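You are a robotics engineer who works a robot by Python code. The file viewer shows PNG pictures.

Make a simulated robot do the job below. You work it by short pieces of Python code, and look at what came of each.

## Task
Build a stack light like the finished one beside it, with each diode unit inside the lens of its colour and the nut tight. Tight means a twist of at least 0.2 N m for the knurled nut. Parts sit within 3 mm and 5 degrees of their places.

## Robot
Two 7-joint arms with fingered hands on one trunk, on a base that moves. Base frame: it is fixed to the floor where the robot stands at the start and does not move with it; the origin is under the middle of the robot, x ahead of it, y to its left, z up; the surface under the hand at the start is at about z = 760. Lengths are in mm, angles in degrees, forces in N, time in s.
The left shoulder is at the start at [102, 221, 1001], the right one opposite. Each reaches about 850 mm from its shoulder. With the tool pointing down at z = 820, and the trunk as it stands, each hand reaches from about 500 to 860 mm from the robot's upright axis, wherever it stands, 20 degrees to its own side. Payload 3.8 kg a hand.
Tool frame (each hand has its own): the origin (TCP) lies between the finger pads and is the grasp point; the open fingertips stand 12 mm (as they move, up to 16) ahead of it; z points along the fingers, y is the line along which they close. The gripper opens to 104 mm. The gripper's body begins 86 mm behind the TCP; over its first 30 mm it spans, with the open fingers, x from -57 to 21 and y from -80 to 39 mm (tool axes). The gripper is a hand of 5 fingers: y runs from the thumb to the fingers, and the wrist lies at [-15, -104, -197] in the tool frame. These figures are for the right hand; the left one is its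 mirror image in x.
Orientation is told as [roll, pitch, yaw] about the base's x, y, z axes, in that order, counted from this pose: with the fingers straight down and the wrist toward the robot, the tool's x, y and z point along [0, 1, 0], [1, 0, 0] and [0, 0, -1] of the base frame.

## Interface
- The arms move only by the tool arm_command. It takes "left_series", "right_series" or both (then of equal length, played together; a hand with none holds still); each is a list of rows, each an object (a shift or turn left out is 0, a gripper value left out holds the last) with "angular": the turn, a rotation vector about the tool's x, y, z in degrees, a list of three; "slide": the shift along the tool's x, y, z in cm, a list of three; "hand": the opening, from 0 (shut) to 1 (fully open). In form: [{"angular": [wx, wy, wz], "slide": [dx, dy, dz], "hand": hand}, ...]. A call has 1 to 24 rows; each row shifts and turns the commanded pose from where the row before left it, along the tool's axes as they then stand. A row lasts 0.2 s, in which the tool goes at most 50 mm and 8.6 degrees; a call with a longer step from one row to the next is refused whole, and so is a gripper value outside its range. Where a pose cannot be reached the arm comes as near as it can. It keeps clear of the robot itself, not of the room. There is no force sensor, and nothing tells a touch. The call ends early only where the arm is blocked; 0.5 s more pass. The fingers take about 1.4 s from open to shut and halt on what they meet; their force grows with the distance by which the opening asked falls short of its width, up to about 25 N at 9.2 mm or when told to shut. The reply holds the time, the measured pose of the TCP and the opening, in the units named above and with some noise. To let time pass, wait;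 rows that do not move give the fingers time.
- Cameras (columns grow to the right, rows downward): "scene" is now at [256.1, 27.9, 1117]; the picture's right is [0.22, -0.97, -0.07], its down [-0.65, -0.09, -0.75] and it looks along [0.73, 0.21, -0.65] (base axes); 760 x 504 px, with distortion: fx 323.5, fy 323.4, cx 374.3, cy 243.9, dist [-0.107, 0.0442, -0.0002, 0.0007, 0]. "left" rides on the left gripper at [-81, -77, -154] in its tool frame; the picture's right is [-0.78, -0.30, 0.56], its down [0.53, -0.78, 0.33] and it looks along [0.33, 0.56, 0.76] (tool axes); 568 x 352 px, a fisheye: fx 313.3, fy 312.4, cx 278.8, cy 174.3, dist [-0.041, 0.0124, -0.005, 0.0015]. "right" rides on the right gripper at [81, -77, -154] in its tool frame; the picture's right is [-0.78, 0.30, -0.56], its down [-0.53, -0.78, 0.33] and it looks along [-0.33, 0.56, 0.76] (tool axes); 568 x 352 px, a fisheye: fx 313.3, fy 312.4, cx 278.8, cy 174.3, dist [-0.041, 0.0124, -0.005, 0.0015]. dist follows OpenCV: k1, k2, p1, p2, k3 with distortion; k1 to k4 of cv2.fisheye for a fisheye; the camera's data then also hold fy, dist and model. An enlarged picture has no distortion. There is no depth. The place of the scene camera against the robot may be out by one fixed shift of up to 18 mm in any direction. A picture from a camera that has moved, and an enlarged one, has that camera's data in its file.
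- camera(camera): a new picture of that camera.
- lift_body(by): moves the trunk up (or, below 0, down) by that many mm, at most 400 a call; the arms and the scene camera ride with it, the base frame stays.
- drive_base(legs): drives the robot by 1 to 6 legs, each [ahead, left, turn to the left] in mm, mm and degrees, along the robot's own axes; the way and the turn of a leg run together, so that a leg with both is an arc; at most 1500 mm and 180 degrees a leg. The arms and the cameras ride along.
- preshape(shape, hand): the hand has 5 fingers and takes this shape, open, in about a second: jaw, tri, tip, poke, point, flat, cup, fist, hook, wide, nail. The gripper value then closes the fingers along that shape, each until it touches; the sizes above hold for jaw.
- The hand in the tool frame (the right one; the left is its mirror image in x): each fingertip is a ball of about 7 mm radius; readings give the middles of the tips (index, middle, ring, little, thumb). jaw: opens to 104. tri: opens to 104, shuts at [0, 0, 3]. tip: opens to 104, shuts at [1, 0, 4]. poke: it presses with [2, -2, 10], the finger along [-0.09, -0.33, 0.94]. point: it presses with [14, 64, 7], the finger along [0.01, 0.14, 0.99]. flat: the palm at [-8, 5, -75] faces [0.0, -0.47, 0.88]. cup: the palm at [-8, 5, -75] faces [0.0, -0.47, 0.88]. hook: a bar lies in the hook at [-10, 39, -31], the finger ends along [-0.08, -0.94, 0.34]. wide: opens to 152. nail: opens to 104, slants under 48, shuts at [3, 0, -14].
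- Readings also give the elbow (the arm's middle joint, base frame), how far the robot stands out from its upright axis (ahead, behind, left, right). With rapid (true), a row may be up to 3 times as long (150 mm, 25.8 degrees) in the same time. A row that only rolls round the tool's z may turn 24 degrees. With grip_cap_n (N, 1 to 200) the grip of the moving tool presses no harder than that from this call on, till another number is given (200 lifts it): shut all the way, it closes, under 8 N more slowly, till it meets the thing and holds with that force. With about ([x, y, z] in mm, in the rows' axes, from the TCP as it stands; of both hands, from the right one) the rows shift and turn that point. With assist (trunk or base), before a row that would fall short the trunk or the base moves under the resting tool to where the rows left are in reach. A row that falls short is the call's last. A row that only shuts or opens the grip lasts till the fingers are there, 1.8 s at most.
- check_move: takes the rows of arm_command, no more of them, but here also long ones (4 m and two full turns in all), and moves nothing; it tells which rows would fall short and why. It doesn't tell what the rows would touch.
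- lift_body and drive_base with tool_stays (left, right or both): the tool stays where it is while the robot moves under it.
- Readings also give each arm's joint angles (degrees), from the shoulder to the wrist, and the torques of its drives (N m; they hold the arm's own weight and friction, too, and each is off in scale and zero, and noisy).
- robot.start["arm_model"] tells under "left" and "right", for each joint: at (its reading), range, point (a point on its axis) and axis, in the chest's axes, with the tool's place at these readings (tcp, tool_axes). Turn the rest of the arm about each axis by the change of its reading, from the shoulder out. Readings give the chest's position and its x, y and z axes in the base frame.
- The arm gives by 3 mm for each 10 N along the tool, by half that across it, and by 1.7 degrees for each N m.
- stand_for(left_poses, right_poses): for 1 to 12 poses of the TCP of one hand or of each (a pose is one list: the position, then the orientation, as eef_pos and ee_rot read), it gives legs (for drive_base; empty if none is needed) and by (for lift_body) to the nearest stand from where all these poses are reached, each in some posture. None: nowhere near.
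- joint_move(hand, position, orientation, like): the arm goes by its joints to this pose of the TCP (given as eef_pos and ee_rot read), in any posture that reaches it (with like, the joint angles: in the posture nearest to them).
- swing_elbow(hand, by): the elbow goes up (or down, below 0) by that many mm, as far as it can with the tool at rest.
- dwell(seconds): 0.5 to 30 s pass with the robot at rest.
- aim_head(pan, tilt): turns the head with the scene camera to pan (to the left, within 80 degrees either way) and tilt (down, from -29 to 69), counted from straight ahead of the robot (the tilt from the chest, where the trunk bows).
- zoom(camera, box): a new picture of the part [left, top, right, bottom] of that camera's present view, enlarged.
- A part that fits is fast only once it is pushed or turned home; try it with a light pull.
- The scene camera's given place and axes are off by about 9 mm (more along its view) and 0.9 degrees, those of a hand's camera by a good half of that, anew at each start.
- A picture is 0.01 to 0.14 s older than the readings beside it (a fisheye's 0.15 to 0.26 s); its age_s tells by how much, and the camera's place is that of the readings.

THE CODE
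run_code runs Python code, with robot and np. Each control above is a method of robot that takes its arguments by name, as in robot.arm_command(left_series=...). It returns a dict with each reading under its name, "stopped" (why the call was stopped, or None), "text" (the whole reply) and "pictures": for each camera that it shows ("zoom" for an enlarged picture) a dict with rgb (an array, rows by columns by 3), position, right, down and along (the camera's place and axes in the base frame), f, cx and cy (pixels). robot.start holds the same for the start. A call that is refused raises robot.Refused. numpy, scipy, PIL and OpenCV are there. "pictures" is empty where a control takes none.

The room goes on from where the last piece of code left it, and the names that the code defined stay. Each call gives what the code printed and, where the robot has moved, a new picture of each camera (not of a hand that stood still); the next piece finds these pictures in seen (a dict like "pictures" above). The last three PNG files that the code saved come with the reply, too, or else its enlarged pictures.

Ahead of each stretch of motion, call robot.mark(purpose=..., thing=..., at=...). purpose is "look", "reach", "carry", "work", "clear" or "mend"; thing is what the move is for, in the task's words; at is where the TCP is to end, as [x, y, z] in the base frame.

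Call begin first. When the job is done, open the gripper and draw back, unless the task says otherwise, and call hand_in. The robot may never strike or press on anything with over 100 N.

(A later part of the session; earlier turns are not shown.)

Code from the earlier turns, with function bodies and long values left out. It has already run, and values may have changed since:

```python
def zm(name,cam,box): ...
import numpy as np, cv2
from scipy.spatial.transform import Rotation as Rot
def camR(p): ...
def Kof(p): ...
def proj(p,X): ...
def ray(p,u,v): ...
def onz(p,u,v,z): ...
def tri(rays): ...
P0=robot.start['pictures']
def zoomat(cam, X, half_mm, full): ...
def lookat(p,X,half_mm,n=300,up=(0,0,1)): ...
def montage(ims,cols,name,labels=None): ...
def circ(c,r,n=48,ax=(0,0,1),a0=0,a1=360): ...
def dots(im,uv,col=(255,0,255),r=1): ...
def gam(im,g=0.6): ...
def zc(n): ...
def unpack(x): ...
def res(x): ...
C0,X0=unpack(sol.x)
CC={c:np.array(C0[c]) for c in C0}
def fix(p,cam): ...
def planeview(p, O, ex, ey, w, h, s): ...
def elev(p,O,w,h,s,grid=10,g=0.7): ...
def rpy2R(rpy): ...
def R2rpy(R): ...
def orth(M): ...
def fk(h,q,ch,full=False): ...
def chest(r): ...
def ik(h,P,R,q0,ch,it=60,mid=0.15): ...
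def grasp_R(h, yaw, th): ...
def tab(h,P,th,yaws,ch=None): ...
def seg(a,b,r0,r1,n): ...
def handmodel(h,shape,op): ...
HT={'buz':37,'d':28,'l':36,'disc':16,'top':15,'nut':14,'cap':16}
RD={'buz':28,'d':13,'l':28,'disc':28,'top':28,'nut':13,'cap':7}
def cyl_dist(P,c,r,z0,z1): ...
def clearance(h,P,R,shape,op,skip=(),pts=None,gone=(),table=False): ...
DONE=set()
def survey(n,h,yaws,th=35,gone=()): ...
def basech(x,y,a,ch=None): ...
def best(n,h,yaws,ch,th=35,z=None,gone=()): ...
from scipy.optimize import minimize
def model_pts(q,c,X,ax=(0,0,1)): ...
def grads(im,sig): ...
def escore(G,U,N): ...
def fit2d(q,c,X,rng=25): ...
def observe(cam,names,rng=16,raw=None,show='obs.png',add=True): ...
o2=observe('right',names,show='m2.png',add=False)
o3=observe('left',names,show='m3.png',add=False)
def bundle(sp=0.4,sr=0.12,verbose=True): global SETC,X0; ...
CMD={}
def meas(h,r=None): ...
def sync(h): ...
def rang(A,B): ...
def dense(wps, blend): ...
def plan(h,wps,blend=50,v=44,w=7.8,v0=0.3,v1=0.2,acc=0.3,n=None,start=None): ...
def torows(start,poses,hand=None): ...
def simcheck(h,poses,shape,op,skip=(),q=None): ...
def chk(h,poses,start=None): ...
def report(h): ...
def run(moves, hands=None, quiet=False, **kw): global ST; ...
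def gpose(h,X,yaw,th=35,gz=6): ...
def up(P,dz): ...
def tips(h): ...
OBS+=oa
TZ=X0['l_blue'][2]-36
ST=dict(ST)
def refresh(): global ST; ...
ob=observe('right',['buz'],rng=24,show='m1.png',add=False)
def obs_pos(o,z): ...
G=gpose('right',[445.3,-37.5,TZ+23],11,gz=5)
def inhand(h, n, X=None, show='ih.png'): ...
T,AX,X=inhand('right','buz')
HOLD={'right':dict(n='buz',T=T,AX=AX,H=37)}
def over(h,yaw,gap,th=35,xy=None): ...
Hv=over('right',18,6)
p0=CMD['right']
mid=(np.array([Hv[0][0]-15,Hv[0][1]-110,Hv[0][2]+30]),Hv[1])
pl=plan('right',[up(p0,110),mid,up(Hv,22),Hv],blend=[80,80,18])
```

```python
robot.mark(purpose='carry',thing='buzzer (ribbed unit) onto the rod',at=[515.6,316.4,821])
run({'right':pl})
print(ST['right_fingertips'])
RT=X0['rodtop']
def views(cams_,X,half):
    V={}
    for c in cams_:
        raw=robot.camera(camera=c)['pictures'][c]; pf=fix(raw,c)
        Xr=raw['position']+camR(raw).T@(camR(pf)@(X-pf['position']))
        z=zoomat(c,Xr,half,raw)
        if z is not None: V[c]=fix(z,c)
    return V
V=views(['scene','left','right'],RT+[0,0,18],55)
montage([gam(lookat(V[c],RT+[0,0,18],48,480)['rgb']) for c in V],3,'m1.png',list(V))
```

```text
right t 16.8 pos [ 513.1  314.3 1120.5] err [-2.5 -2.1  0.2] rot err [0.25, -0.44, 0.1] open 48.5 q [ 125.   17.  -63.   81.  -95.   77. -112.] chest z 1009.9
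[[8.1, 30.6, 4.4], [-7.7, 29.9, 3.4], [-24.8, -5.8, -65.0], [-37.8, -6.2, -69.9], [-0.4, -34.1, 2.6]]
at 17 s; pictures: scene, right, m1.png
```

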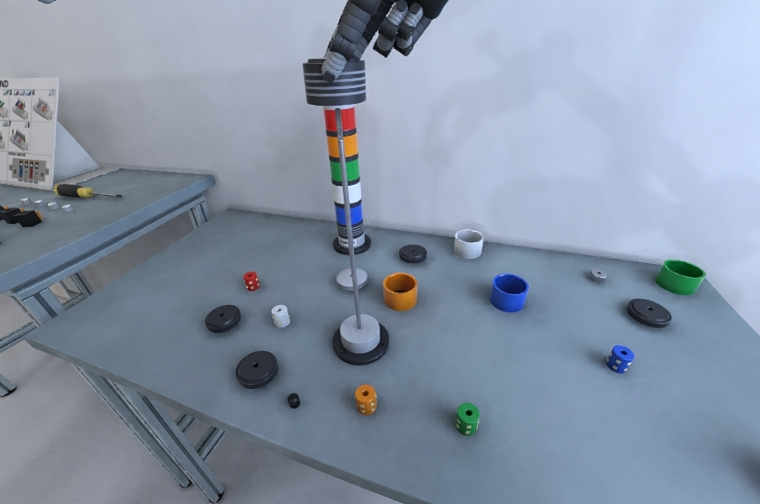

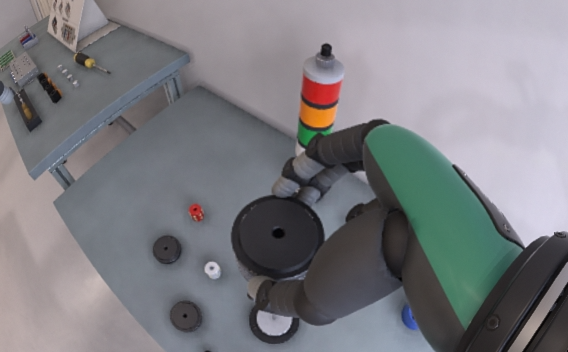

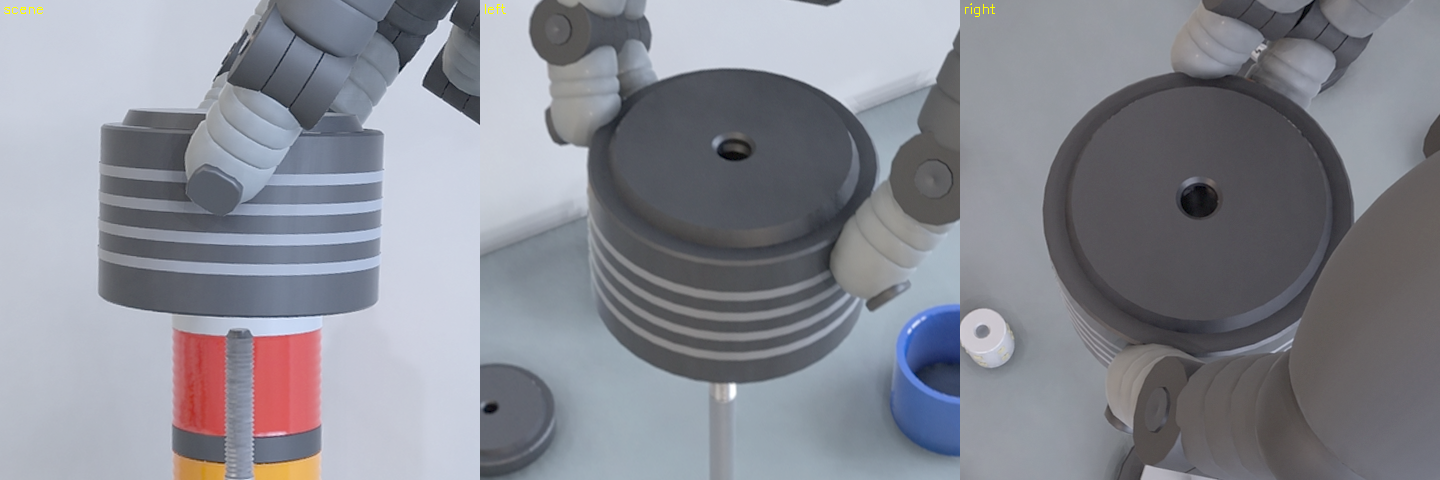

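```python
lib6=r'''
# profile circles (radius, dz, which part shows) and the straight flank for a held part
PC={'buz':[(23,0,'a'),(3.9,0,'a'),(28,-3.3,'a'),(28,-37,'f')],'disc':[(23,0,'a'),(3.9,0,'a'),(28,-3.3,'a'),(28,-13,'f')],
    'd':[(11.7,0,'a'),(3.9,0,'a'),(12,-28,'f')],'l':[(27.9,0,'a'),(24.7,0,'a'),(28,-36,'f')],'top':[(3.3,0,'a'),(28,-3.7,'a'),(28,-12.7,'f')],
    'nut':[(12.7,-0.2,'a'),(3.2,0,'a'),(12.8,-10,'f')],'cap':[(4,0,'a'),(7,-3,'a'),(7,-15,'f')]}
PS={'buz':(28,-4,-36),'disc':(28,-4,-12.5),'d':(12,-1,-27),'l':(28,-1,-35),'top':(28,-4,-12),'nut':(13,-1,-9),'cap':(7,-3,-14.5)}
def sil_pts(q,X,ax,r,z0,z1,n=16):
    d=X-q['position']; d=d-ax*(d@ax); D=np.linalg.norm(d); d/=D; e=np.cross(d,ax); s=r/D; U=[];N=[]
    for sg in (1,-1):
        uv=proj(q,X+r*(sg*e*np.sqrt(1-s*s)-d*s)+np.outer(np.linspace(z0,z1,n),ax)); t=uv[-1]-uv[0]; t/=np.linalg.norm(t)
        U.append(uv); N.append(np.tile([t[1],-t[0]],(n,1)))
    return np.vstack(U),np.vstack(N)
def held_pts(q,c,X,ax,X_vis):
    U=[];N=[]
    for r,dz,w in PC[c]:
        n=int(max(16,r*2.5)); cen=X+dz*ax; C=circ(cen,r,n,ax); uv=proj(q,C)
        t=np.roll(uv,-1,0)-np.roll(uv,1,0); t/=np.linalg.norm(t,axis=1)[:,None]+1e-9
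        C0_=circ(X_vis+[0,0,dz],r,n); out=C0_-(X_vis+[0,0,dz]); front=np.sum(out[:,:2]*(q['position']-C0_)[:,:2],1)>0
        above=(q['position'][2]-X_vis[2]-dz)/np.linalg.norm(q['position']-X_vis)>0.12
        m=np.ones(n,bool) if (w=='a' and above) else front
        if r<5 and not above and c!='cap': m[:]=False
        if c=='l' and r<26 and not above: m[:]=False
        U.append(uv[m]);N.append(np.stack([t[:,1],-t[:,0]],1)[m])
    u,n_=sil_pts(q,X,ax,*PS[c],n=24); U.append(u);N.append(n_)
    return np.vstack(U),np.vstack(N)
def reg_rod(q,z0,z1):
    # shift the camera sideways so that the rod lies on its model
    RT=X0['rodtop']; Zu=np.array([0,0,1.]); G=grads(q['rgb'],1.0)
    U,N=sil_pts(q,RT,Zu,2.9,z0,z1,40); sh=np.arange(-25,25,0.1)
    s=sh[np.argmax([escore(G,U+[a,0],N) for a in sh])]
    q=dict(q); q['cx']=q['cx']+s
    return q,s,U+[s,0]
def fitheld(h,cams_=None,zr=None,show='m1.png',free=False):
    Hd=HOLD[h]; c=zc(Hd['n']); p,R=meas(h); X=p+R@Hd['T']; ax=R@Hd['AX']; RT=X0['rodtop']
    o='left' if h=='right' else 'right'; cams_=cams_ or ['scene',o]
    half=48 if RD[c]>20 else 32; cen=np.r_[RT[:2],X[2]-Hd['H']*0.5-half*0.3]
    V=views(cams_,cen,half*1.15); Q={}; RU={}
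    for k in V:
        q=lookat(V[k],cen,half,440); el=np.arcsin(-q['along'][2]); bot=X[2]-Hd['H']-RT[2]
        z0=min(-4,bot-RD[c]*np.tan(el)-4); z1=max(z0-28,cen[2]-RT[2]-half*0.97/np.cos(el))
        Q[k],s,RU[k]=reg_rod(q,z0,z1); print(k,'rod shift mm %.2f'%(s*2*half/440),end='; ')
    ks=list(Q)
    def cost(x,G):
        a=ax+[x[3]/57.3,x[4]/57.3,0]; a/=np.linalg.norm(a); s=0
        for i,k in enumerate(ks):
            U,N=held_pts(Q[k],c,X+x[:3]+(a-ax)*Hd['H']/2,a,X)
            if i: U=U+[0,x[4+i]*440/2/half]
            s+=escore(G[k],U,N)
        return -s+2e-4*(x[3]**2+x[4]**2)+2e-4*np.sum(x[5:]**2)
    x=np.zeros(4+len(ks))
    for sig,st in ((5,2),(2.5,1),(1.2,0.4)):
        G={k:grads(Q[k]['rgb'],sig) for k in ks}
        for rep in range(2):
            x=minimize(cost,x,args=(G,),method='Nelder-Mead',options=dict(initial_simplex=np.vstack([x,x+np.eye(len(x))*st*(1-2*rep)]),xatol=0.02,fatol=1e-6,maxfev=500)).x
    a=ax+[x[3]/57.3,x[4]/57.3,0]; a/=np.linalg.norm(a); Xf=X+x[:3]+(a-ax)*Hd['H']/2; ims=[]
    for i,k in enumerate(ks):
        U,N=held_pts(Q[k],c,Xf,a,X)
        if i: U=U+[0,x[4+i]*440/2/half]
        ims.append(dots(dots(gam(Q[k]['rgb']).copy(),U,r=0.8),RU[k],(0,255,0),0.6))
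    B=Xf-a*Hd['H']
    print('\nfit',np.round(x,2).tolist(),'bottom - rod tip',np.round(B-RT,2).tolist(),'tilt',np.round(np.degrees(a[:2]),2).tolist())
    # own camera
    zo=views([h],Xf,half)[h]; q=lookat(zo,Xf,half*0.9,440); uv,im=fit2d(q,c,Xf,24); Xo=onz(q,*uv,Xf[2]); ims.append(im)
    print('own camera: top - fit',np.round(Xo-Xf,2).tolist(),' top - predicted',np.round(onz(q,*uv,X[2])-X,2).tolist())
    montage(ims,3,show,ks+[h])
    return Xf,a
'''
open('lib6.py','w').write(lib6); exec(lib6)
Xf,af=fitheld('right')
```

```text
scene rod shift mm -0.13; left rod shift mm 0.35; 
fit [1.1, 1.18, 0.4, 0.65, -1.35, -0.25] bottom - rod tip [-1.35, -0.32, 6.64] tilt [0.21, -1.6]
own camera: top - fit [-0.9, 0.34, 0.0]  top - predicted [0.57, 1.18, 0.0]
at 17 s; pictures: m1.png
```

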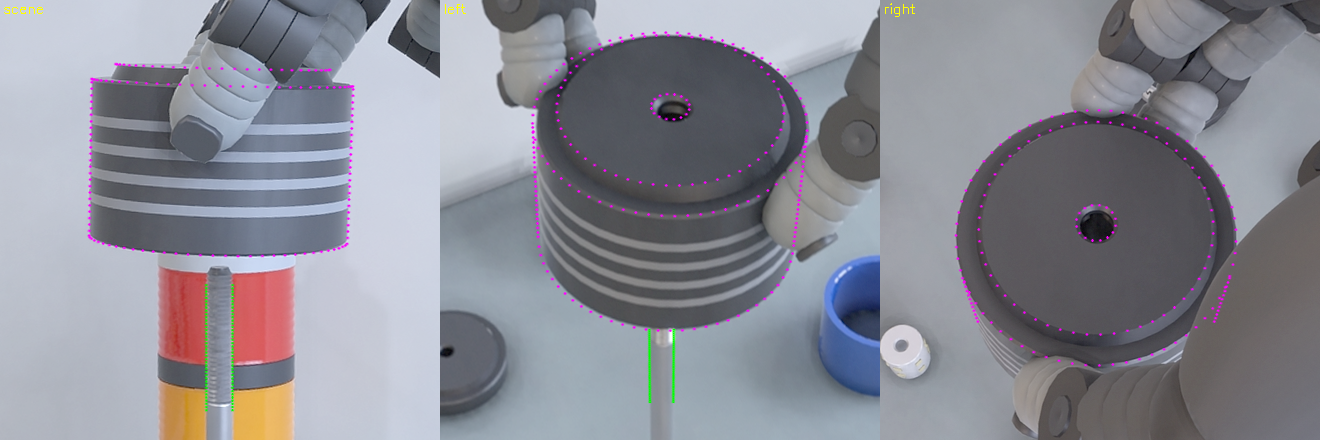

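```python
p,R=meas('right')
CMD['right']=(p+[0,0.7,0.4],Rot.from_rotvec(np.radians([-0.10,0.17,0.05])).as_matrix()@R)
lib7=r'''
def corr(h,P):
    p,R=meas(h); c=CMD[h]
    return (P[0]-(p-c[0]), (c[1]@R.T)@P[1])
def sethold(h,Xf,a):
    p,R=meas(h); HOLD[h]['T']=R.T@(Xf-p); HOLD[h]['AX']=R.T@a
def aligned(h,gap,dxy=(0,0)):
    Hd=HOLD[h]; p,R=meas(h); a=R@Hd['AX']; v=np.cross(a,[0,0,1.]); R=Rot.from_rotvec(v).as_matrix()@R
    top=X0['rodtop']+[dxy[0],dxy[1],gap+Hd['H']]
    return corr(h,(top-R@Hd['T'],R))
def partpose(h):
    Hd=HOLD[h]; p,R=meas(h); X=p+R@Hd['T']; a=R@Hd['AX']; B=X-a*Hd['H']
    print('part bottom - rod axis',np.round(B[:2]-X0['rodtop'][:2],2).tolist(),'z %.1f'%B[2],'tilt',np.round(np.degrees(a[:2]),2).tolist())
    return X,a
def owncheck(h,show='m2.png'):
    Hd=HOLD[h]; c=zc(Hd['n']); p,R=meas(h); X=p+R@Hd['T']; half=44 if RD[c]>20 else 28
    V=views([h,'scene'],X,half*1.6)
    q=lookat(V[h],X,half,440); uv,im=fit2d(q,c,X,24); d=onz(q,*uv,X[2])-X
    print('own camera: top - expected',np.round(d,2).tolist())
    ims=[im]
    if 'scene' in V:
        q=lookat(V['scene'],X-[0,0,Hd['H']/2],half*1.2,440); U,N=held_pts(q,c,X,R@Hd['AX'],X); ims.append(dots(gam(q['rgb']).copy(),U,r=0.7))
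    montage(ims,2,show)
    return d
'''
open('lib7.py','w').write(lib7); exec(lib7)
sethold('right',Xf,af)
A=aligned('right',4); B=up(A,-12)
pl=plan('right',[A],v=2,w=1)+[A]+[up(A,-z) for z in (2,4,6,9,12)]
run({'right':pl}); partpose('right'); print(ST['right_fingertips'])
d=owncheck('right')
```

```text
right t 19.5 pos [ 514.8  316.1 1105.7] err [ 0.5 -0.  -0.6] rot err [-0.04, 0.21, -0.06] open 48.6 q [ 124.   17.  -64.   82.  -96.   77. -112.] chest z 1009.8
part bottom - rod axis [0.27, 0.62] z 1077.4 tilt [0.38, 0.14]
[[8.1, 30.6, 4.4], [-7.7, 29.9, 3.4], [-24.8, -5.8, -65.0], [-37.8, -6.2, -69.9], [-0.4, -34.1, 2.6]]
own camera: top - expected [-1.61, 0.28, 0.0]
at 19 s; pictures: scene, right, m2.png
```

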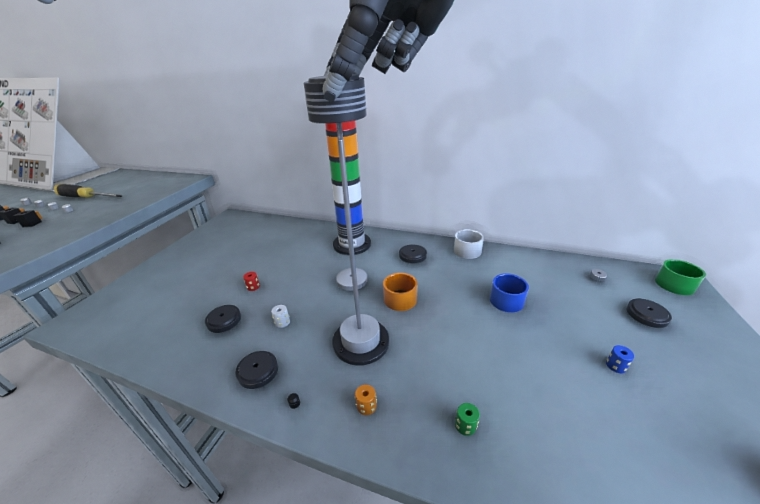

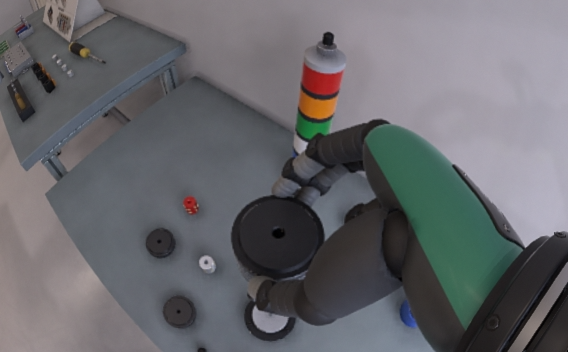

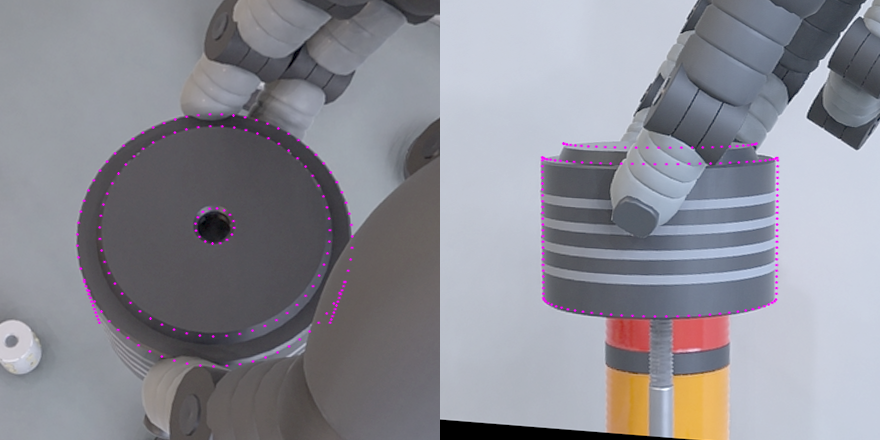

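```python
c=CMD['right']; tgt=(c[0]+[-0.5,-0.4,-70],c[1])
pl=plan('right',[tgt],v=14)
run({'right':pl}); partpose('right'); print(ST['right_fingertips'],ST['right_joint torques'])
d=owncheck('right')
```

```text
right t 21.7 pos [ 515.   315.2 1034.8] err [ 1.2 -0.5 -1.5] rot err [-0.01, 0.11, -0.16] open 48.1 q [ 118.   21.  -67.   92. -101.   71. -108.] chest z 1009.8
part bottom - rod axis [0.52, -0.26] z 1006.5 tilt [0.28, 0.11]
[[8.8, 31.3, 3.8], [-9.0, 31.3, 4.3], [-25.3, -3.7, -66.7], [-37.3, -5.4, -70.7], [-1.4, -34.0, 3.5]] [15.58, -2.56, 7.83, 0.65, -0.32, -1.06, 0.01]
own camera: top - expected [-1.95, -0.03, 0.0]
at 22 s; pictures: scene, right, m2.png
```

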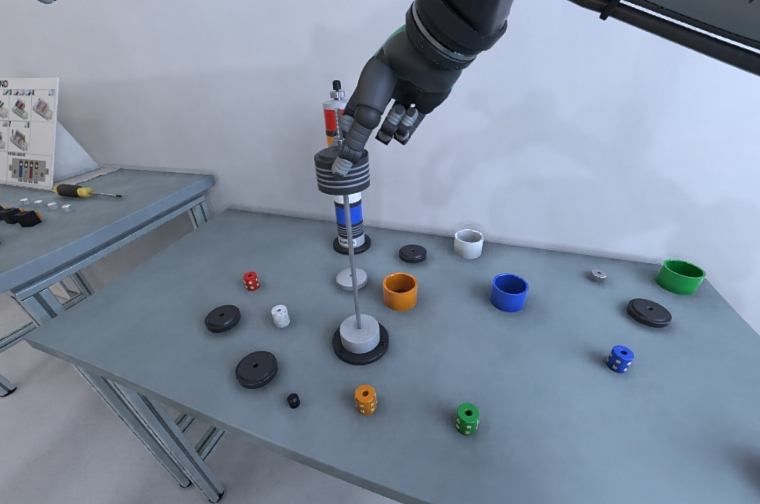

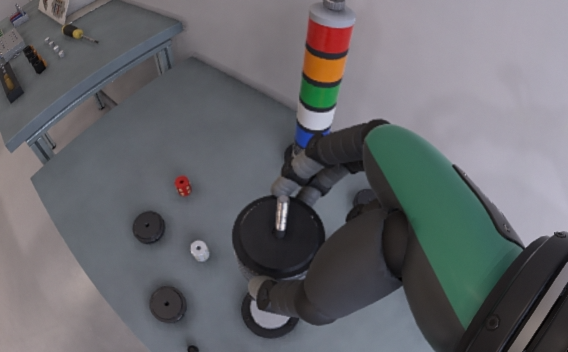

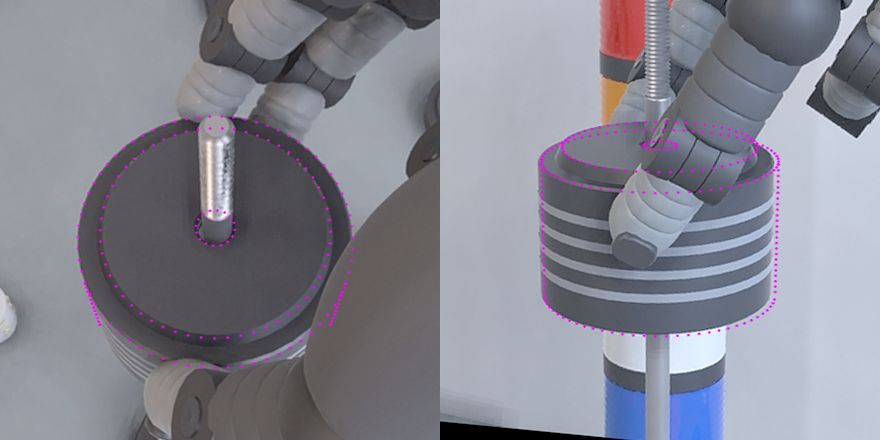

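```python
c=CMD['right']; dz=1006.5-(X0['rodfoot'][2]+0.5)
tgt=(c[0]+[-0.8,0.3,-dz],c[1])
pl=plan('right',[tgt],v=28,v1=0.1,acc=0.25)
simcheck('right',pl,'tri',56,skip=('buz','stack'))
run({'right':pl}); partpose('right'); print(ST['right_fingertips'],ST['right_joint torques'])
d=owncheck('right')
```

```text
right 12 rows; joint margin (41, 4, 11) ikerr 0.0 qend [ 106.   29.  -89.  103. -119.   49.  -96.] clear [('rod', (22, 5)), ('flange', (34, 11)), ('l_orange', (41, 11)), ('table', (44, 11))]
right t 24.3 pos [515.2 315.9 823.9] err [ 2.2 -0.1  0.9] rot err [-0.1, 0.08, -0.06] open 47.8 q [  98.   28.  -80.  103. -122.   54. -100.] chest z 1009.8
part bottom - rod axis [0.73, 0.39] z 795.6 tilt [0.25, 0.2]
[[8.8, 31.3, 3.8], [-9.0, 31.3, 4.3], [-25.3, -3.7, -66.7], [-37.3, -5.4, -70.7], [-0.4, -33.3, 2.9]] [14.66, -3.42, 8.06, 2.81, -0.29, -1.17, 0.03]
own camera: top - expected [-2.18, -2.03, 0.0]
at 24 s; pictures: scene, right, m2.png
```

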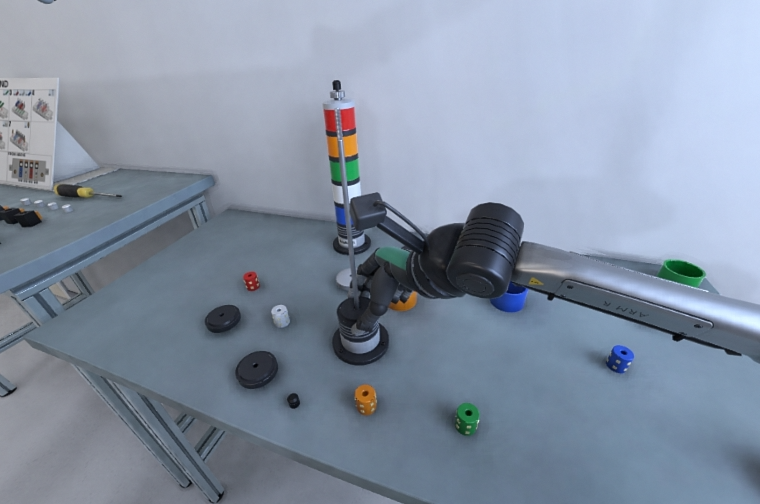

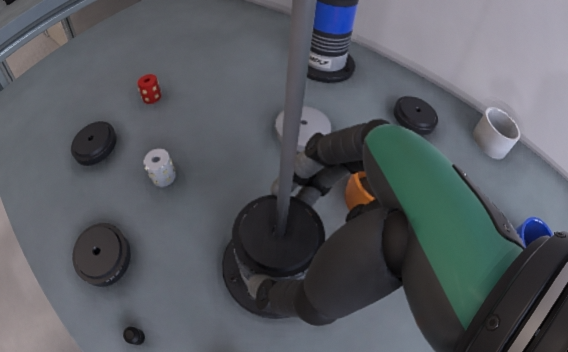

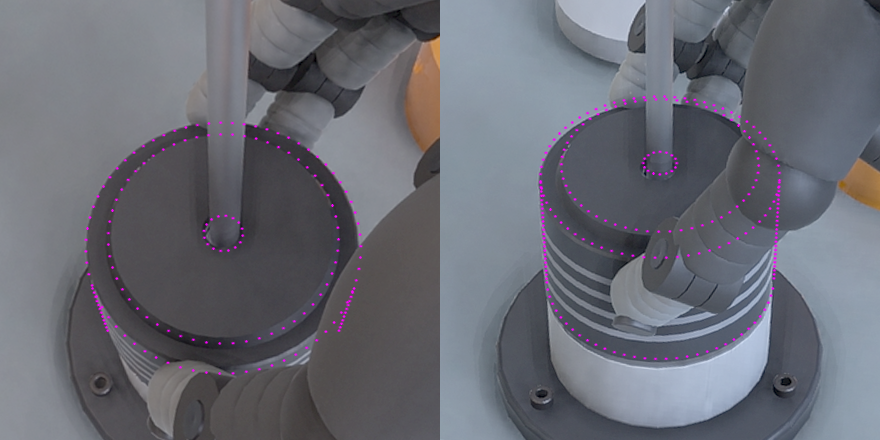

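```python
lib8=r'''
GH={'buz':23,'d':19,'l':23,'disc':9.5,'top':9.5,'nut':9.5,'cap':10}
OP={'buz':0.77,'d':0.46,'l':0.77,'disc':0.75,'top':0.75,'nut':0.46,'cap':0.33}
def tdir(R):
    t=R[:,2].copy(); t[2]=0; return t/np.linalg.norm(t)
def gtarget(h,n,yaw,th=35,X=None):
    X=X0[n] if X is None else X
    return gpose(h,np.r_[X[:2],TZ+GH[zc(n)]],yaw,th,gz=3.5)
def retreat(h,back=70,upz=55):
    c=CMD[h]; return (c[0]-back*tdir(c[1])+[0,0,upz],c[1])
def release(h,op,dz=0):
    c=CMD[h]; P=up(c,dz)
    run({h:([P] if dz else [])+[P]},{h:([None] if dz else [])+[op]},quiet=True)
def handsched(pl,h,op):
    # set the opening once the fingers are clear of the rod
    out=[None]*len(pl)
    for k,(p,R) in enumerate(pl):
        if np.hypot(*(p-X0['rodtop'])[:2])>75: out[k]=op; break
    return out
'''
open('lib8.py','w').write(lib8); exec(lib8)
DONE.add('buz'); STACKZ=X0['rodfoot'][2]+37
G=gtarget('right','d_blue',0)
pl=plan('right',[retreat('right',75,50),up(G,85),up(G,22)],blend=[50,60])
simcheck('right',pl[:4],'tri',80); simcheck('right',pl[4:],'tri',48,skip=('d_blue',)); chk('right',pl)
robot.mark(purpose='clear',thing='buzzer (ribbed unit)',at=retreat('right',75,50)[0].tolist())
release('right',0.75,-1.5)
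robot.mark(purpose='reach',thing='blue diode unit',at=G[0].tolist())
run({'right':pl},{'right':handsched(pl,'right',OP['d'])})
ob=observe('right',['d_blue','l_blue','rodfoot','disc1','nut','l_green','d_green'],rng=24,show='m1.png',add=False)
print(obs_pos(ob[0],X0['d_blue'][2]),X0['d_blue'])
```

```text
right 4 rows; joint margin (35, 4, 3) ikerr 0.0 qend [ 104.   44.  -79.  109. -108.   53. -110.] clear [('stack', (9, 0)), ('rod', (34, 0)), ('l_orange', (36, 0)), ('flange', (41, 0))]
right 9 rows; joint margin (25, 4, 3) ikerr 0.0 qend [  87.   84.  -73.  118.  -98.   37. -126.] clear [('table', (27, 8)), ('disc1', (59, 8)), ('l_red', (72, 8)), ('l_blue', (75, 2))]
check: every row is in reach
right fingertips at the last pose, as now bent (base frame): [[581.0, -21.0, 808.0], [581.0, -35.0, 798.0], [546.0, -89.0, 846.0], [544.0, -101.0, 844.0], [517.0, -29.0, 804.0]]
right t 29.3 pos [552.  -30.3 807.5] err [2.  0.7 1. ] rot err [-0.2, 0.2, -0.1] open 47.8 q [  85.   83.  -72.  117.  -98.   37. -126.] chest z 1013.9
[550.4 -30.4 790.7] [550.  -29.  790.7]
at 29 s; pictures: scene, right, m1.png
```

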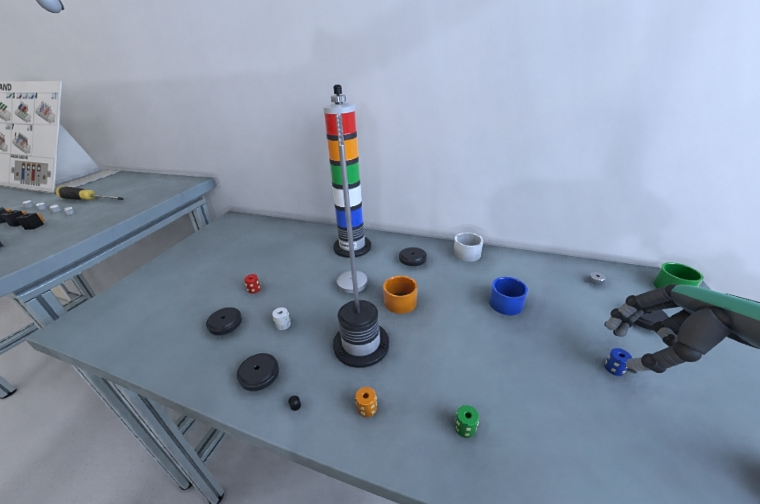

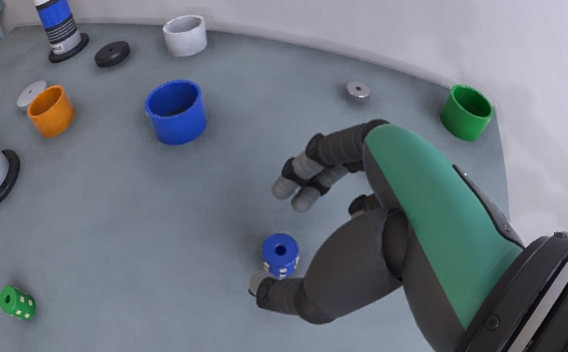

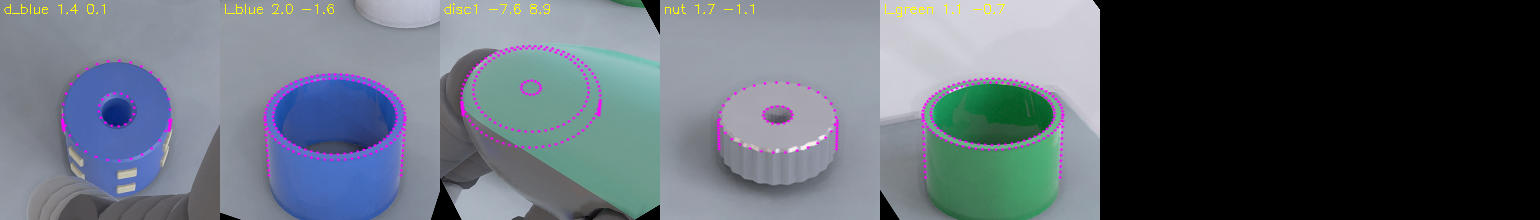

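```python
r=robot.camera(camera='right'); print([k for k in r])
def mount(h,r,pic):
    p,R=meas(h,r); return R.T@(pic['position']-p), R.T@camR(pic).T
for h in ('left','right'):
    print(mount(h,robot.start,P0[h]))
m=mount('right',robot.start,P0['right']); pic=r['pictures']['right']
Rn=camR(pic).T@m[1].T; pn=pic['position']-Rn@m[0]
print(pn,R2rpy(Rn).round(2).tolist(),ST['right_eef_pos'],ST['right_ee_rot'])
print(np.round(mount('right',ST,ST['pictures']['right'])[1],4).tolist() if 'right' in ST['pictures'] else ST['pictures'].keys())
OBS+=[o for o in ob if o[0]!='disc1']
bundle()
```

```text
['stopped', 'text', 'taken', 'pictures']
(array([ -80.6,  -77.4, -154.4]), array([[-0.8,  0.5,  0.3],
       [-0.3, -0.8,  0.6],
       [ 0.6,  0.3,  0.8]]))
(array([  82. ,  -77.5, -153.6]), array([[-0.8, -0.5, -0.3],
       [ 0.3, -0.8,  0.6],
       [-0.6,  0.3,  0.8]]))
[551.3 -31.8 805. ] [34.84, 0.14, -0.08] [552.0, -30.3, 807.5] [34.8, 0.2, -0.1]
dict_keys([])
scene [-0.02, 7.06, -12.69, 0.19, -0.36, -0.74] sd [1.02, 1.47, 1.32, 0.1, 0.13, 0.12]
left [0.03, 2.37, -2.55, -0.32, -0.13, 0.33] sd [1.31, 1.51, 1.31, 0.12, 0.11, 0.13]
right [-1.36, -4.16, 1.21, -0.04, 0.05, 0.21] sd [1.17, 1.43, 1.17, 0.09, 0.1, 0.12]
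rms 0.11222552312939044 []
sets {-1: [0.12, -0.03, 0.02, 0.02, -0.01, -0.01], 1: [-0.12, 0.05, -0.04, -0.01, -0.0, -0.01], 2: [-0.1, -0.21, 0.41, 0.08, -0.01, 0.03], 3: [-0.2, 0.24, -0.06, -0.06, -0.07, 0.1], 4: [0.2, 0.08, 0.16, -0.13, -0.01, 0.01], 9: [-0.18, -0.05, -0.44, 0.12, -0.07, -0.05]}
{'d_blue': [550.0, -30.5, 789.2], 'd_green': [423.4, 161.4, 789.2], 'd_orange': [419.4, 279.3, 789.2], 'd_white': [522.3, 453.8, 789.2], 'd_red': [590.3, 555.0, 789.2], 'disc1': [662.3, -107.2, 777.2], 'disc2': [752.1, 284.4, 777.2], 'disc3': [427.2, 438.5, 777.2], 'disc4': [498.4, 550.9, 777.2], 'top': [647.9, 378.4, 776.4], 'nut': [749.6, -57.7, 774.9], 'cap': [399.1, 367.5, 777.1], 'l_blue': [655.1, 106.7, 796.9], 'l_white': [796.1, 177.7, 796.9], 'l_green': [758.8, -186.3, 796.9], 'l_orange': [620.1, 281.6, 796.9], 'l_red': [430.5, -154.8, 796.9], 'rodfoot': [515.3, 317.8, 791.1], 'rodtop': [515.3, 317.9, 1085.0], 'samp': [772.5, 422.5, 1090.9]}
at 29 s; pictures: none, as the robot has not moved
```

```python
Mx=np.diag([-1.,1,1])
ms=[mount('right',robot.start,P0['right'])]
ml=mount('left',robot.start,P0['left'])
o=o2[0]; ms.append(mount('right',{'right_eef_pos':[433.7,134.2,1169.8],'right_ee_rot':[0,0,6.2]},dict(position=o[3],right=o[4][0],down=o[4][1],along=o[4][2])))
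o=o3[0]; ml2=mount('left',{'left_eef_pos':[386.5,533.0,1187.6],'left_ee_rot':[0,0,6.0]},dict(position=o[3],right=o[4][0],down=o[4][1],along=o[4][2]))
print([np.round(m[0],2).tolist() for m in ms+[ml,ml2]])
MR=orth(sum([m[1] for m in ms]+[Mx@m[1]@Mx for m in (ml,ml2)]))
MP=np.mean([m[0] for m in ms]+[Mx@m[0] for m in (ml,ml2)],0)
print(MP,[round(rang(MR,m[1]),2) for m in ms])
MOUNT={'right':(MP,MR),'left':(Mx@MP,Mx@MR@Mx)}
lib9=r'''
_meas0=meas
_MC={}
def meas(h,r=None):
    if r is not None: return _meas0(h,r)
    if _MC.get(h,(None,))[0] is not ST:
        for k in range(2): pic=robot.camera(camera=h)['pictures'][h]
        R=camR(pic).T@MOUNT[h][1].T; _MC[h]=(ST,(pic['position']-R@MOUNT[h][0],R))
    return _MC[h][1]
def locate(h,n,rng=24,show='m1.png'):
    ob=observe(h,[n],rng=rng,show=show,add=False); X=obs_pos(ob[0],X0[n][2]); print(n,'seen at',X,'moved',np.round(X-X0[n],1)); return X
def grab(h,n,yaw,X,th=35,cap=10,v=10):
    G=corr(h,gtarget(h,n,yaw,th,X)); pl=plan(h,[G],v=v)
    run({h:pl+[G]},{h:[None]*len(pl)+[0.0]},grip_cap_n=cap)
    print(ST[h+'_fingertips'])
    T,AX,Xn=inhand(h,n); HOLD[h]=dict(n=n,T=T,AX=AX,H=HT[zc(n)]); print('in hand',T,'at',Xn)
'''
open('lib9.py','w').write(lib9); exec(lib9)
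TZ=X0['l_blue'][2]-36
report('right')
X=locate('right','d_blue')
grab('right','d_blue',0,X,cap=8)
```

```text
[[82.04, -77.46, -153.6], [80.22, -79.2, -154.4], [-80.6, -77.4, -154.4], [-80.94, -76.58, -155.2]]
[  80.9  -77.7 -154.4] [np.float64(0.03), np.float64(0.15)]
right t 29.3 pos [551.5 -30.4 804.9] err [ 1.5  0.7 -1.5] rot err [-0.15, 0.14, -0.05] open 47.8 q [  85.   83.  -72.  117.  -98.   37. -126.] chest z 1013.9
d_blue seen at [549.8 -31.  789.2] moved [-0.2 -0.4  0. ]
right t 32.2 pos [548.6 -33.4 782.9] err [ 0.2  0.2 -1.4] rot err [-0.07, 0.11, -0.07] open 15.3 q [  82.   84.  -73.  117. -100.   34. -126.] chest z 1013.9
[[8.9, 11.7, 5.2], [-8.9, 13.2, 3.6], [-25.1, -7.0, -57.4], [-36.4, -7.7, -62.9], [0.0, -20.4, 2.1]]
in hand [ 5.  -4.4 -4.2] at [544.1 -31.8 789.2]
at 32 s; pictures: scene, right, m1.png, ih.png
```

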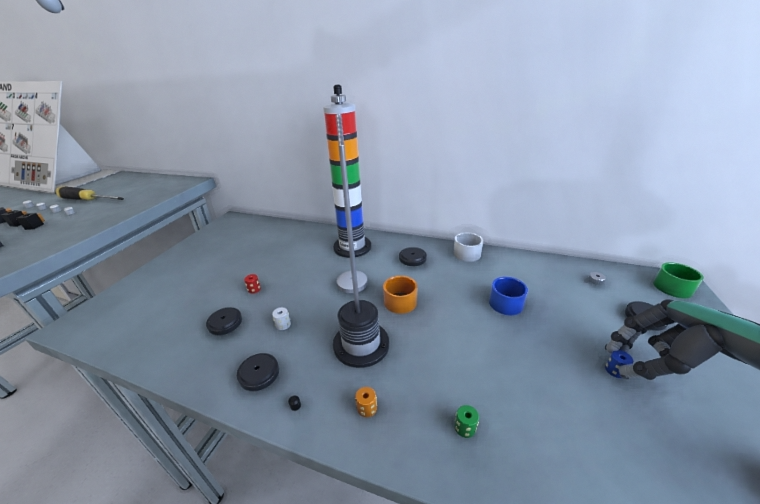

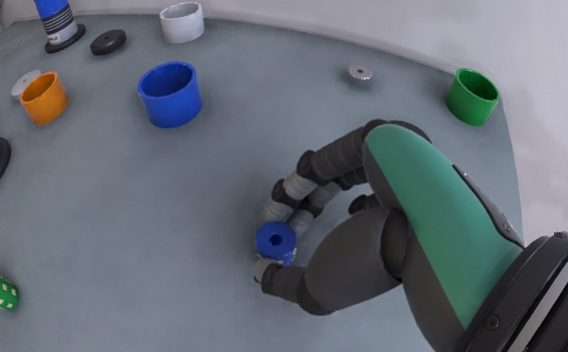

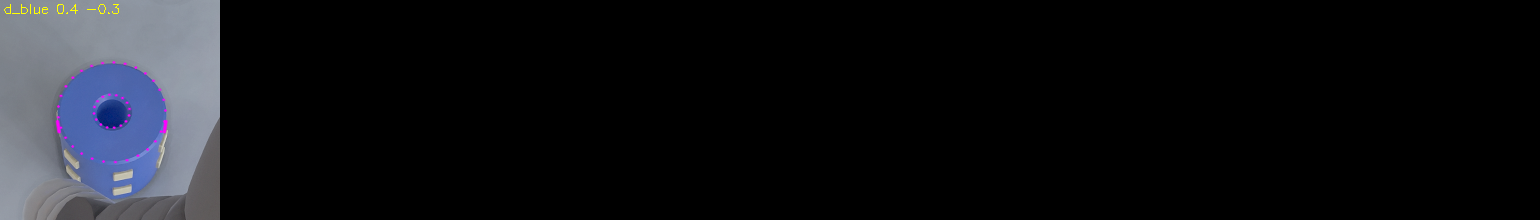

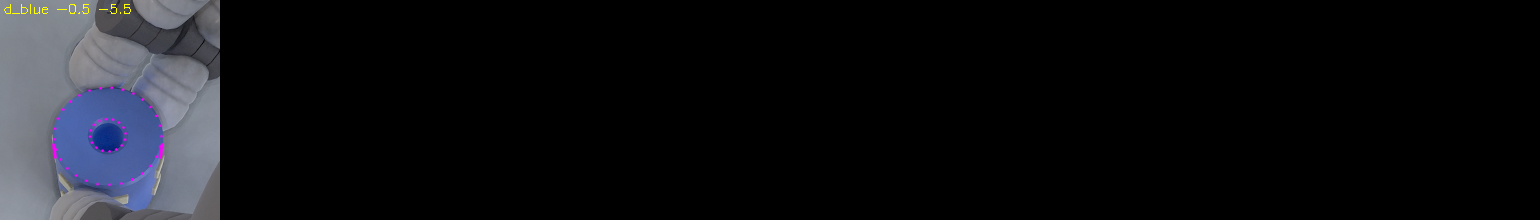

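```python
lib10=r'''
BIAS={'right':np.array([0.8,0.3,-1.2]),'left':np.zeros(3)}
def carry_plan(h,yaw,gap=6,th=35,via=None,lift=100):
    Hv=over(h,yaw,gap,th); Hv=(Hv[0]-BIAS[h],Hv[1]); p0=CMD[h]
    d=(p0[0]-Hv[0])[:2]; d/=np.linalg.norm(d)
    mid=(np.r_[Hv[0][:2]+d*95,Hv[0][2]+26],Hv[1])
    wps=[up(p0,lift),mid,up(Hv,20),Hv] if via is None else via+[up(Hv,20),Hv]
    return plan(h,wps,blend=[70]*(len(wps)-2)+[16])
'''
open('lib10.py','w').write(lib10); exec(lib10)
pl=carry_plan('right',18)
simcheck('right',pl,'tri',24,skip=('d_blue',)); 
robot.mark(purpose='carry',thing='blue diode unit onto the rod',at=[515.3,315.5,STACKZ+22])
run({'right':pl})
print(ST['right_fingertips'])
Xf,af=fitheld('right')
```

```text
right 16 rows; joint margin (25, 4, 1) ikerr 0.0 qend [ 128.   18.  -69.   81.  -91.   72. -112.] clear [('table', (20, 0)), ('rod', (20, 15)), ('disc1', (61, 0)), ('l_red', (64, 0))]
right t 35.9 pos [ 521.2  316.3 1112.8] err [ 2.  -1.1 -1.1] rot err [0.17, 0.07, -0.13] open 15.2 q [ 127.   18.  -67.   80.  -92.   73. -112.] chest z 1011.3
[[10.1, 10.8, 4.4], [-9.0, 11.9, 2.8], [-25.0, -5.2, -65.3], [-37.3, -5.5, -69.8], [0.4, -20.2, 2.4]]
scene rod shift mm 0.19; left rod shift mm 0.86; 
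fit [2.39, 2.86, 0.78, -1.42, -2.3, -0.24] bottom - rod tip [3.89, 2.09, 6.9] tilt [-1.35, -2.47]
own camera: top - fit [-0.72, -2.39, 0.0]  top - predicted [1.6, 0.1, 0.0]
at 36 s; pictures: scene, right, m1.png
```

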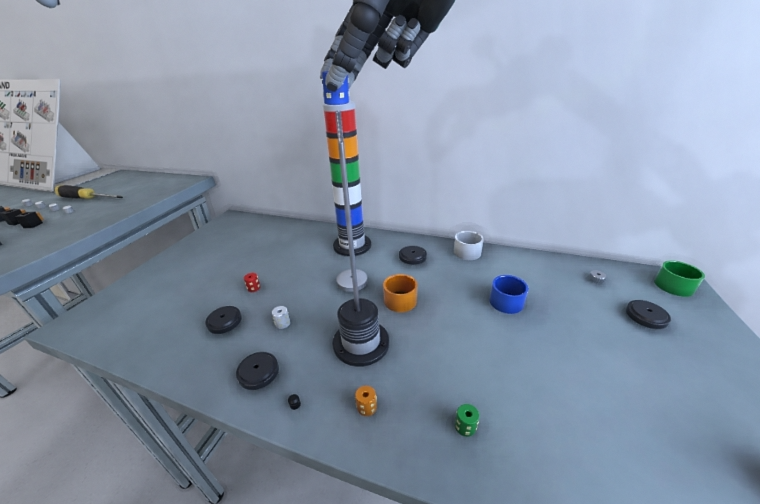

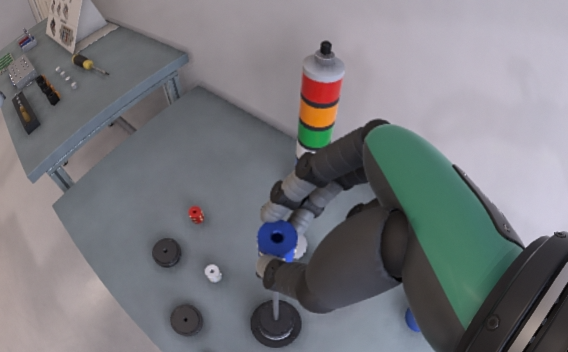

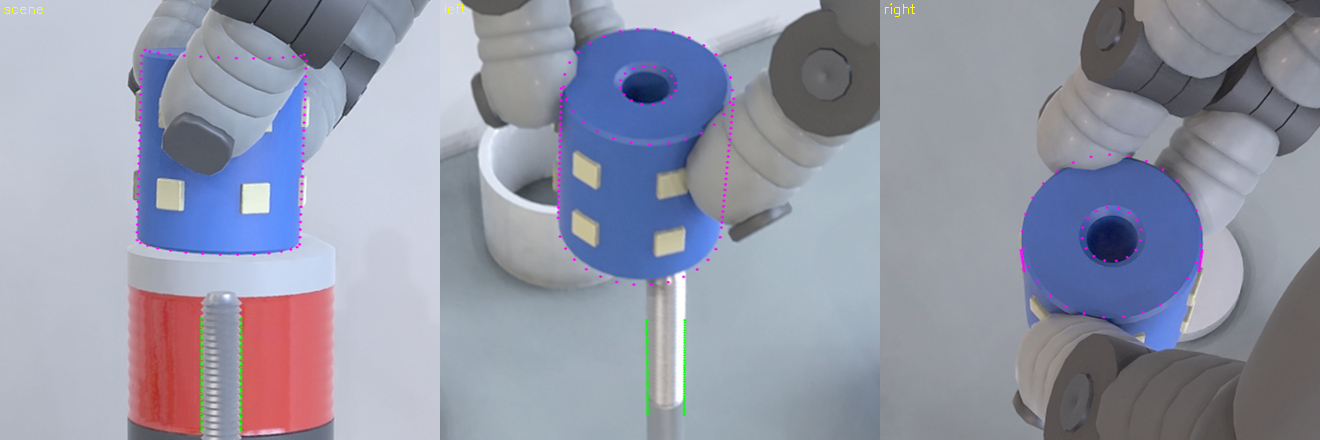

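```python
def thread(h,Xf,af,depth=10):
    sethold(h,Xf,af)
    A=aligned(h,3.5)
    pl=plan(h,[A],v=2.5,w=1.6)+[up(A,-z) for z in (0.7,2.2,4,6.5,9.5) if z<depth+2]+[up(A,-3.5-depth)]
    run({h:pl}); print(ST[h+'_fingertips']); partpose(h)
thread('right',Xf,af)
Xf,af=fitheld('right')
```

```text
right t 38.6 pos [ 516.5  317.2 1097.2] err [0.7 1.  0. ] rot err [0.17, 0.18, -0.06] open 13.5 q [ 126.   18.  -68.   81.  -92.   74. -112.] chest z 1011.3
[[8.7, 10.9, 4.6], [-9.3, 13.0, 3.2], [-24.9, -4.1, -66.5], [-37.3, -5.5, -69.8], [0.4, -20.2, 2.4]]
part bottom - rod axis [-1.35, 2.13] z 1076.2 tilt [0.11, 0.0]
scene rod shift mm 0.19; left rod shift mm 0.97; 
fit [0.92, -2.06, -1.28, 0.5, 1.66, -0.64] bottom - rod tip [-0.55, -0.33, -10.12] tilt [0.61, 1.67]
own camera: top - fit [-1.21, -0.1, 0.0]  top - predicted [-0.59, -2.02, 0.0]
at 39 s; pictures: scene, right, m1.png
```

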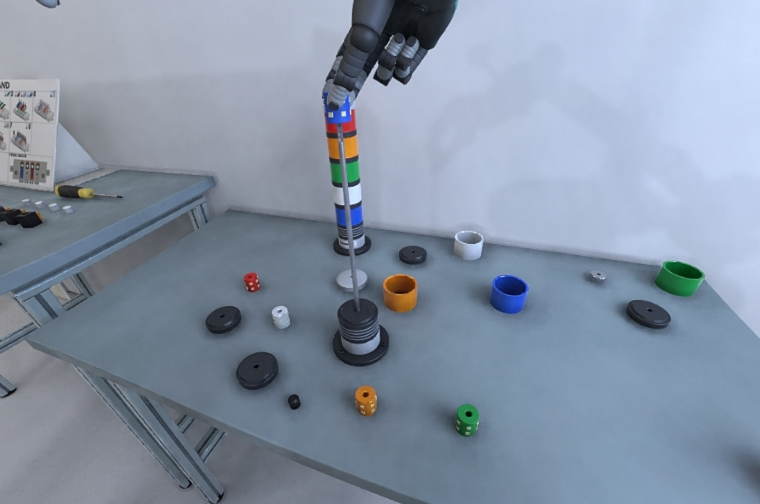

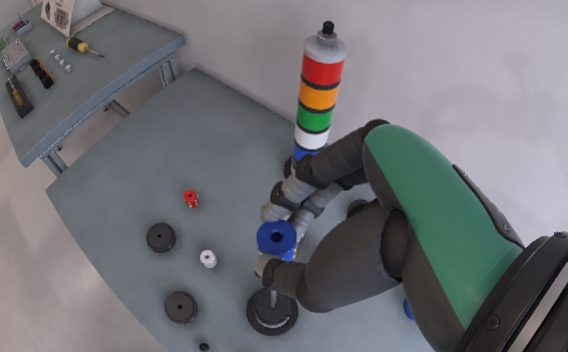

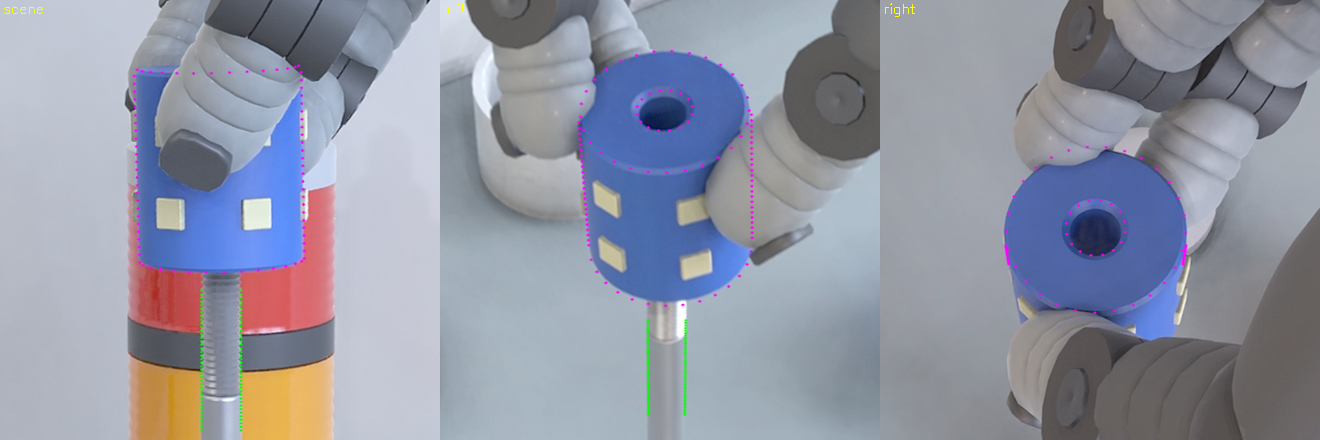

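```python
lib11=r'''
def est(h): return (CMD[h][0]+BIAS[h],CMD[h][1])
def toolray(h,o):
    c=CC[h]; mp,mr=MOUNT[h]
    return mp+mr@c[:3], mr@Rot.from_rotvec(np.radians(c[3:])).apply(o[5])
def locate(h,n,rng=24,show='m1.png',z=None):
    ob=observe(h,[n],rng=rng,show=show,add=False); a,d=toolray(h,ob[0]); p,R=est(h); a=p+R@a; d=R@d
    z=X0[n][2] if z is None else z
    X=a+d*(z-a[2])/d[2]; print(n,'seen at',X,'moved',np.round(X-X0[n],1),'(camera pose gives',obs_pos(ob[0],z),')'); return X
def grab(h,n,yaw,X,th=35,cap=10,v=10,dy=0):
    G=gtarget(h,n,yaw,th,X); G=(G[0]-BIAS[h]+dy*G[1][:,1],G[1]); pl=plan(h,[G],v=v)
    run({h:pl+[G]},{h:[None]*len(pl)+[0.0]},grip_cap_n=cap)
    print(ST[h+'_fingertips'])
    Xn=locate(h,n,show='ih.png'); p,R=est(h)
    HOLD[h]=dict(n=n,T=R.T@(Xn-p),AX=R.T@np.array([0,0,1.]),H=HT[zc(n)]); print('in hand',HOLD[h]['T'])
def fixed_pose(h,Xf,af,newB,k=1.0):
    # command that puts the part's bottom centre at newB with its axis upright
    p,R=est(h); B=Xf-af*HOLD[h]['H']; dR=Rot.from_rotvec(np.cross(af,[0,0,1.])*k).as_matrix()
    return (np.array(newB)+dR@(p-B)-BIAS[h], dR@R)
def sethold(h,Xf,a):
    p,R=est(h); HOLD[h]['T']=R.T@(Xf-p); HOLD[h]['AX']=R.T@a
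def thread(h,Xf,af,depth=10,k=0.85):
    sethold(h,Xf,af)
    A=fixed_pose(h,Xf,af,X0['rodtop']+[0,0,3.5],k)
    pl=plan(h,[A],v=2.5,w=1.6)+[up(A,-z) for z in (0.7,2.2,4,6.5,9.5) if z<depth+2]+[up(A,-3.5-depth)]
    run({h:pl},quiet=True); print(ST[h+'_fingertips'])
def slide(h,Xf,af,zb,k=0.5,v=28):
    sethold(h,Xf,af); B=Xf-af*HOLD[h]['H']; RT=X0['rodtop']
    xy=(B[:2]+RT[:2])/2
    A=fixed_pose(h,Xf,af,np.r_[xy,B[2]-8],k); E=up(A,zb-(B[2]-8))
    pl=plan(h,[A,E],blend=6,v=v,v0=0.15,v1=0.08,acc=0.22)
    run({h:pl}); print(ST[h+'_fingertips'])
def look2(h,X,half=45,show='m2.png',cams_=None):
    V=views(cams_ or ['scene','left','right'],np.array(X,float),half*1.2)
    montage([gam(lookat(V[c],X,half,440)['rgb']) for c in V],3,show,list(V)); return V
'''
open('lib11.py','w').write(lib11); exec(lib11)
import inspect
src=lib6.replace("Hd=HOLD[h]; c=zc(Hd['n']); p,R=meas(h); X=p+R@Hd['T']; ax=R@Hd['AX']; RT","Hd=HOLD[h]; c=zc(Hd['n']); p,R=est(h); X=p+R@Hd['T']; ax=R@Hd['AX']; RT"); lib6=src; exec(lib6)
STACKZ=X0['rodfoot'][2]+37
slide('right',Xf,af,STACKZ+0.5)
V=look2('right',np.r_[X0['rodtop'][:2],STACKZ+5])
```

```text
right t 41.6 pos [517.7 318.3 850.2] err [ 1.7  2.2 -0.6] rot err [0.1, 0.07, -0.16] open 13.9 q [ 104.   28.  -83.  101. -115.   53. -100.] chest z 1011.7
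[[8.7, 10.9, 4.6], [-8.6, 12.5, 4.3], [-24.9, -4.1, -66.5], [-37.3, -5.5, -69.8], [0.4, -20.2, 2.4]]
at 42 s; pictures: scene, right, m2.png
```

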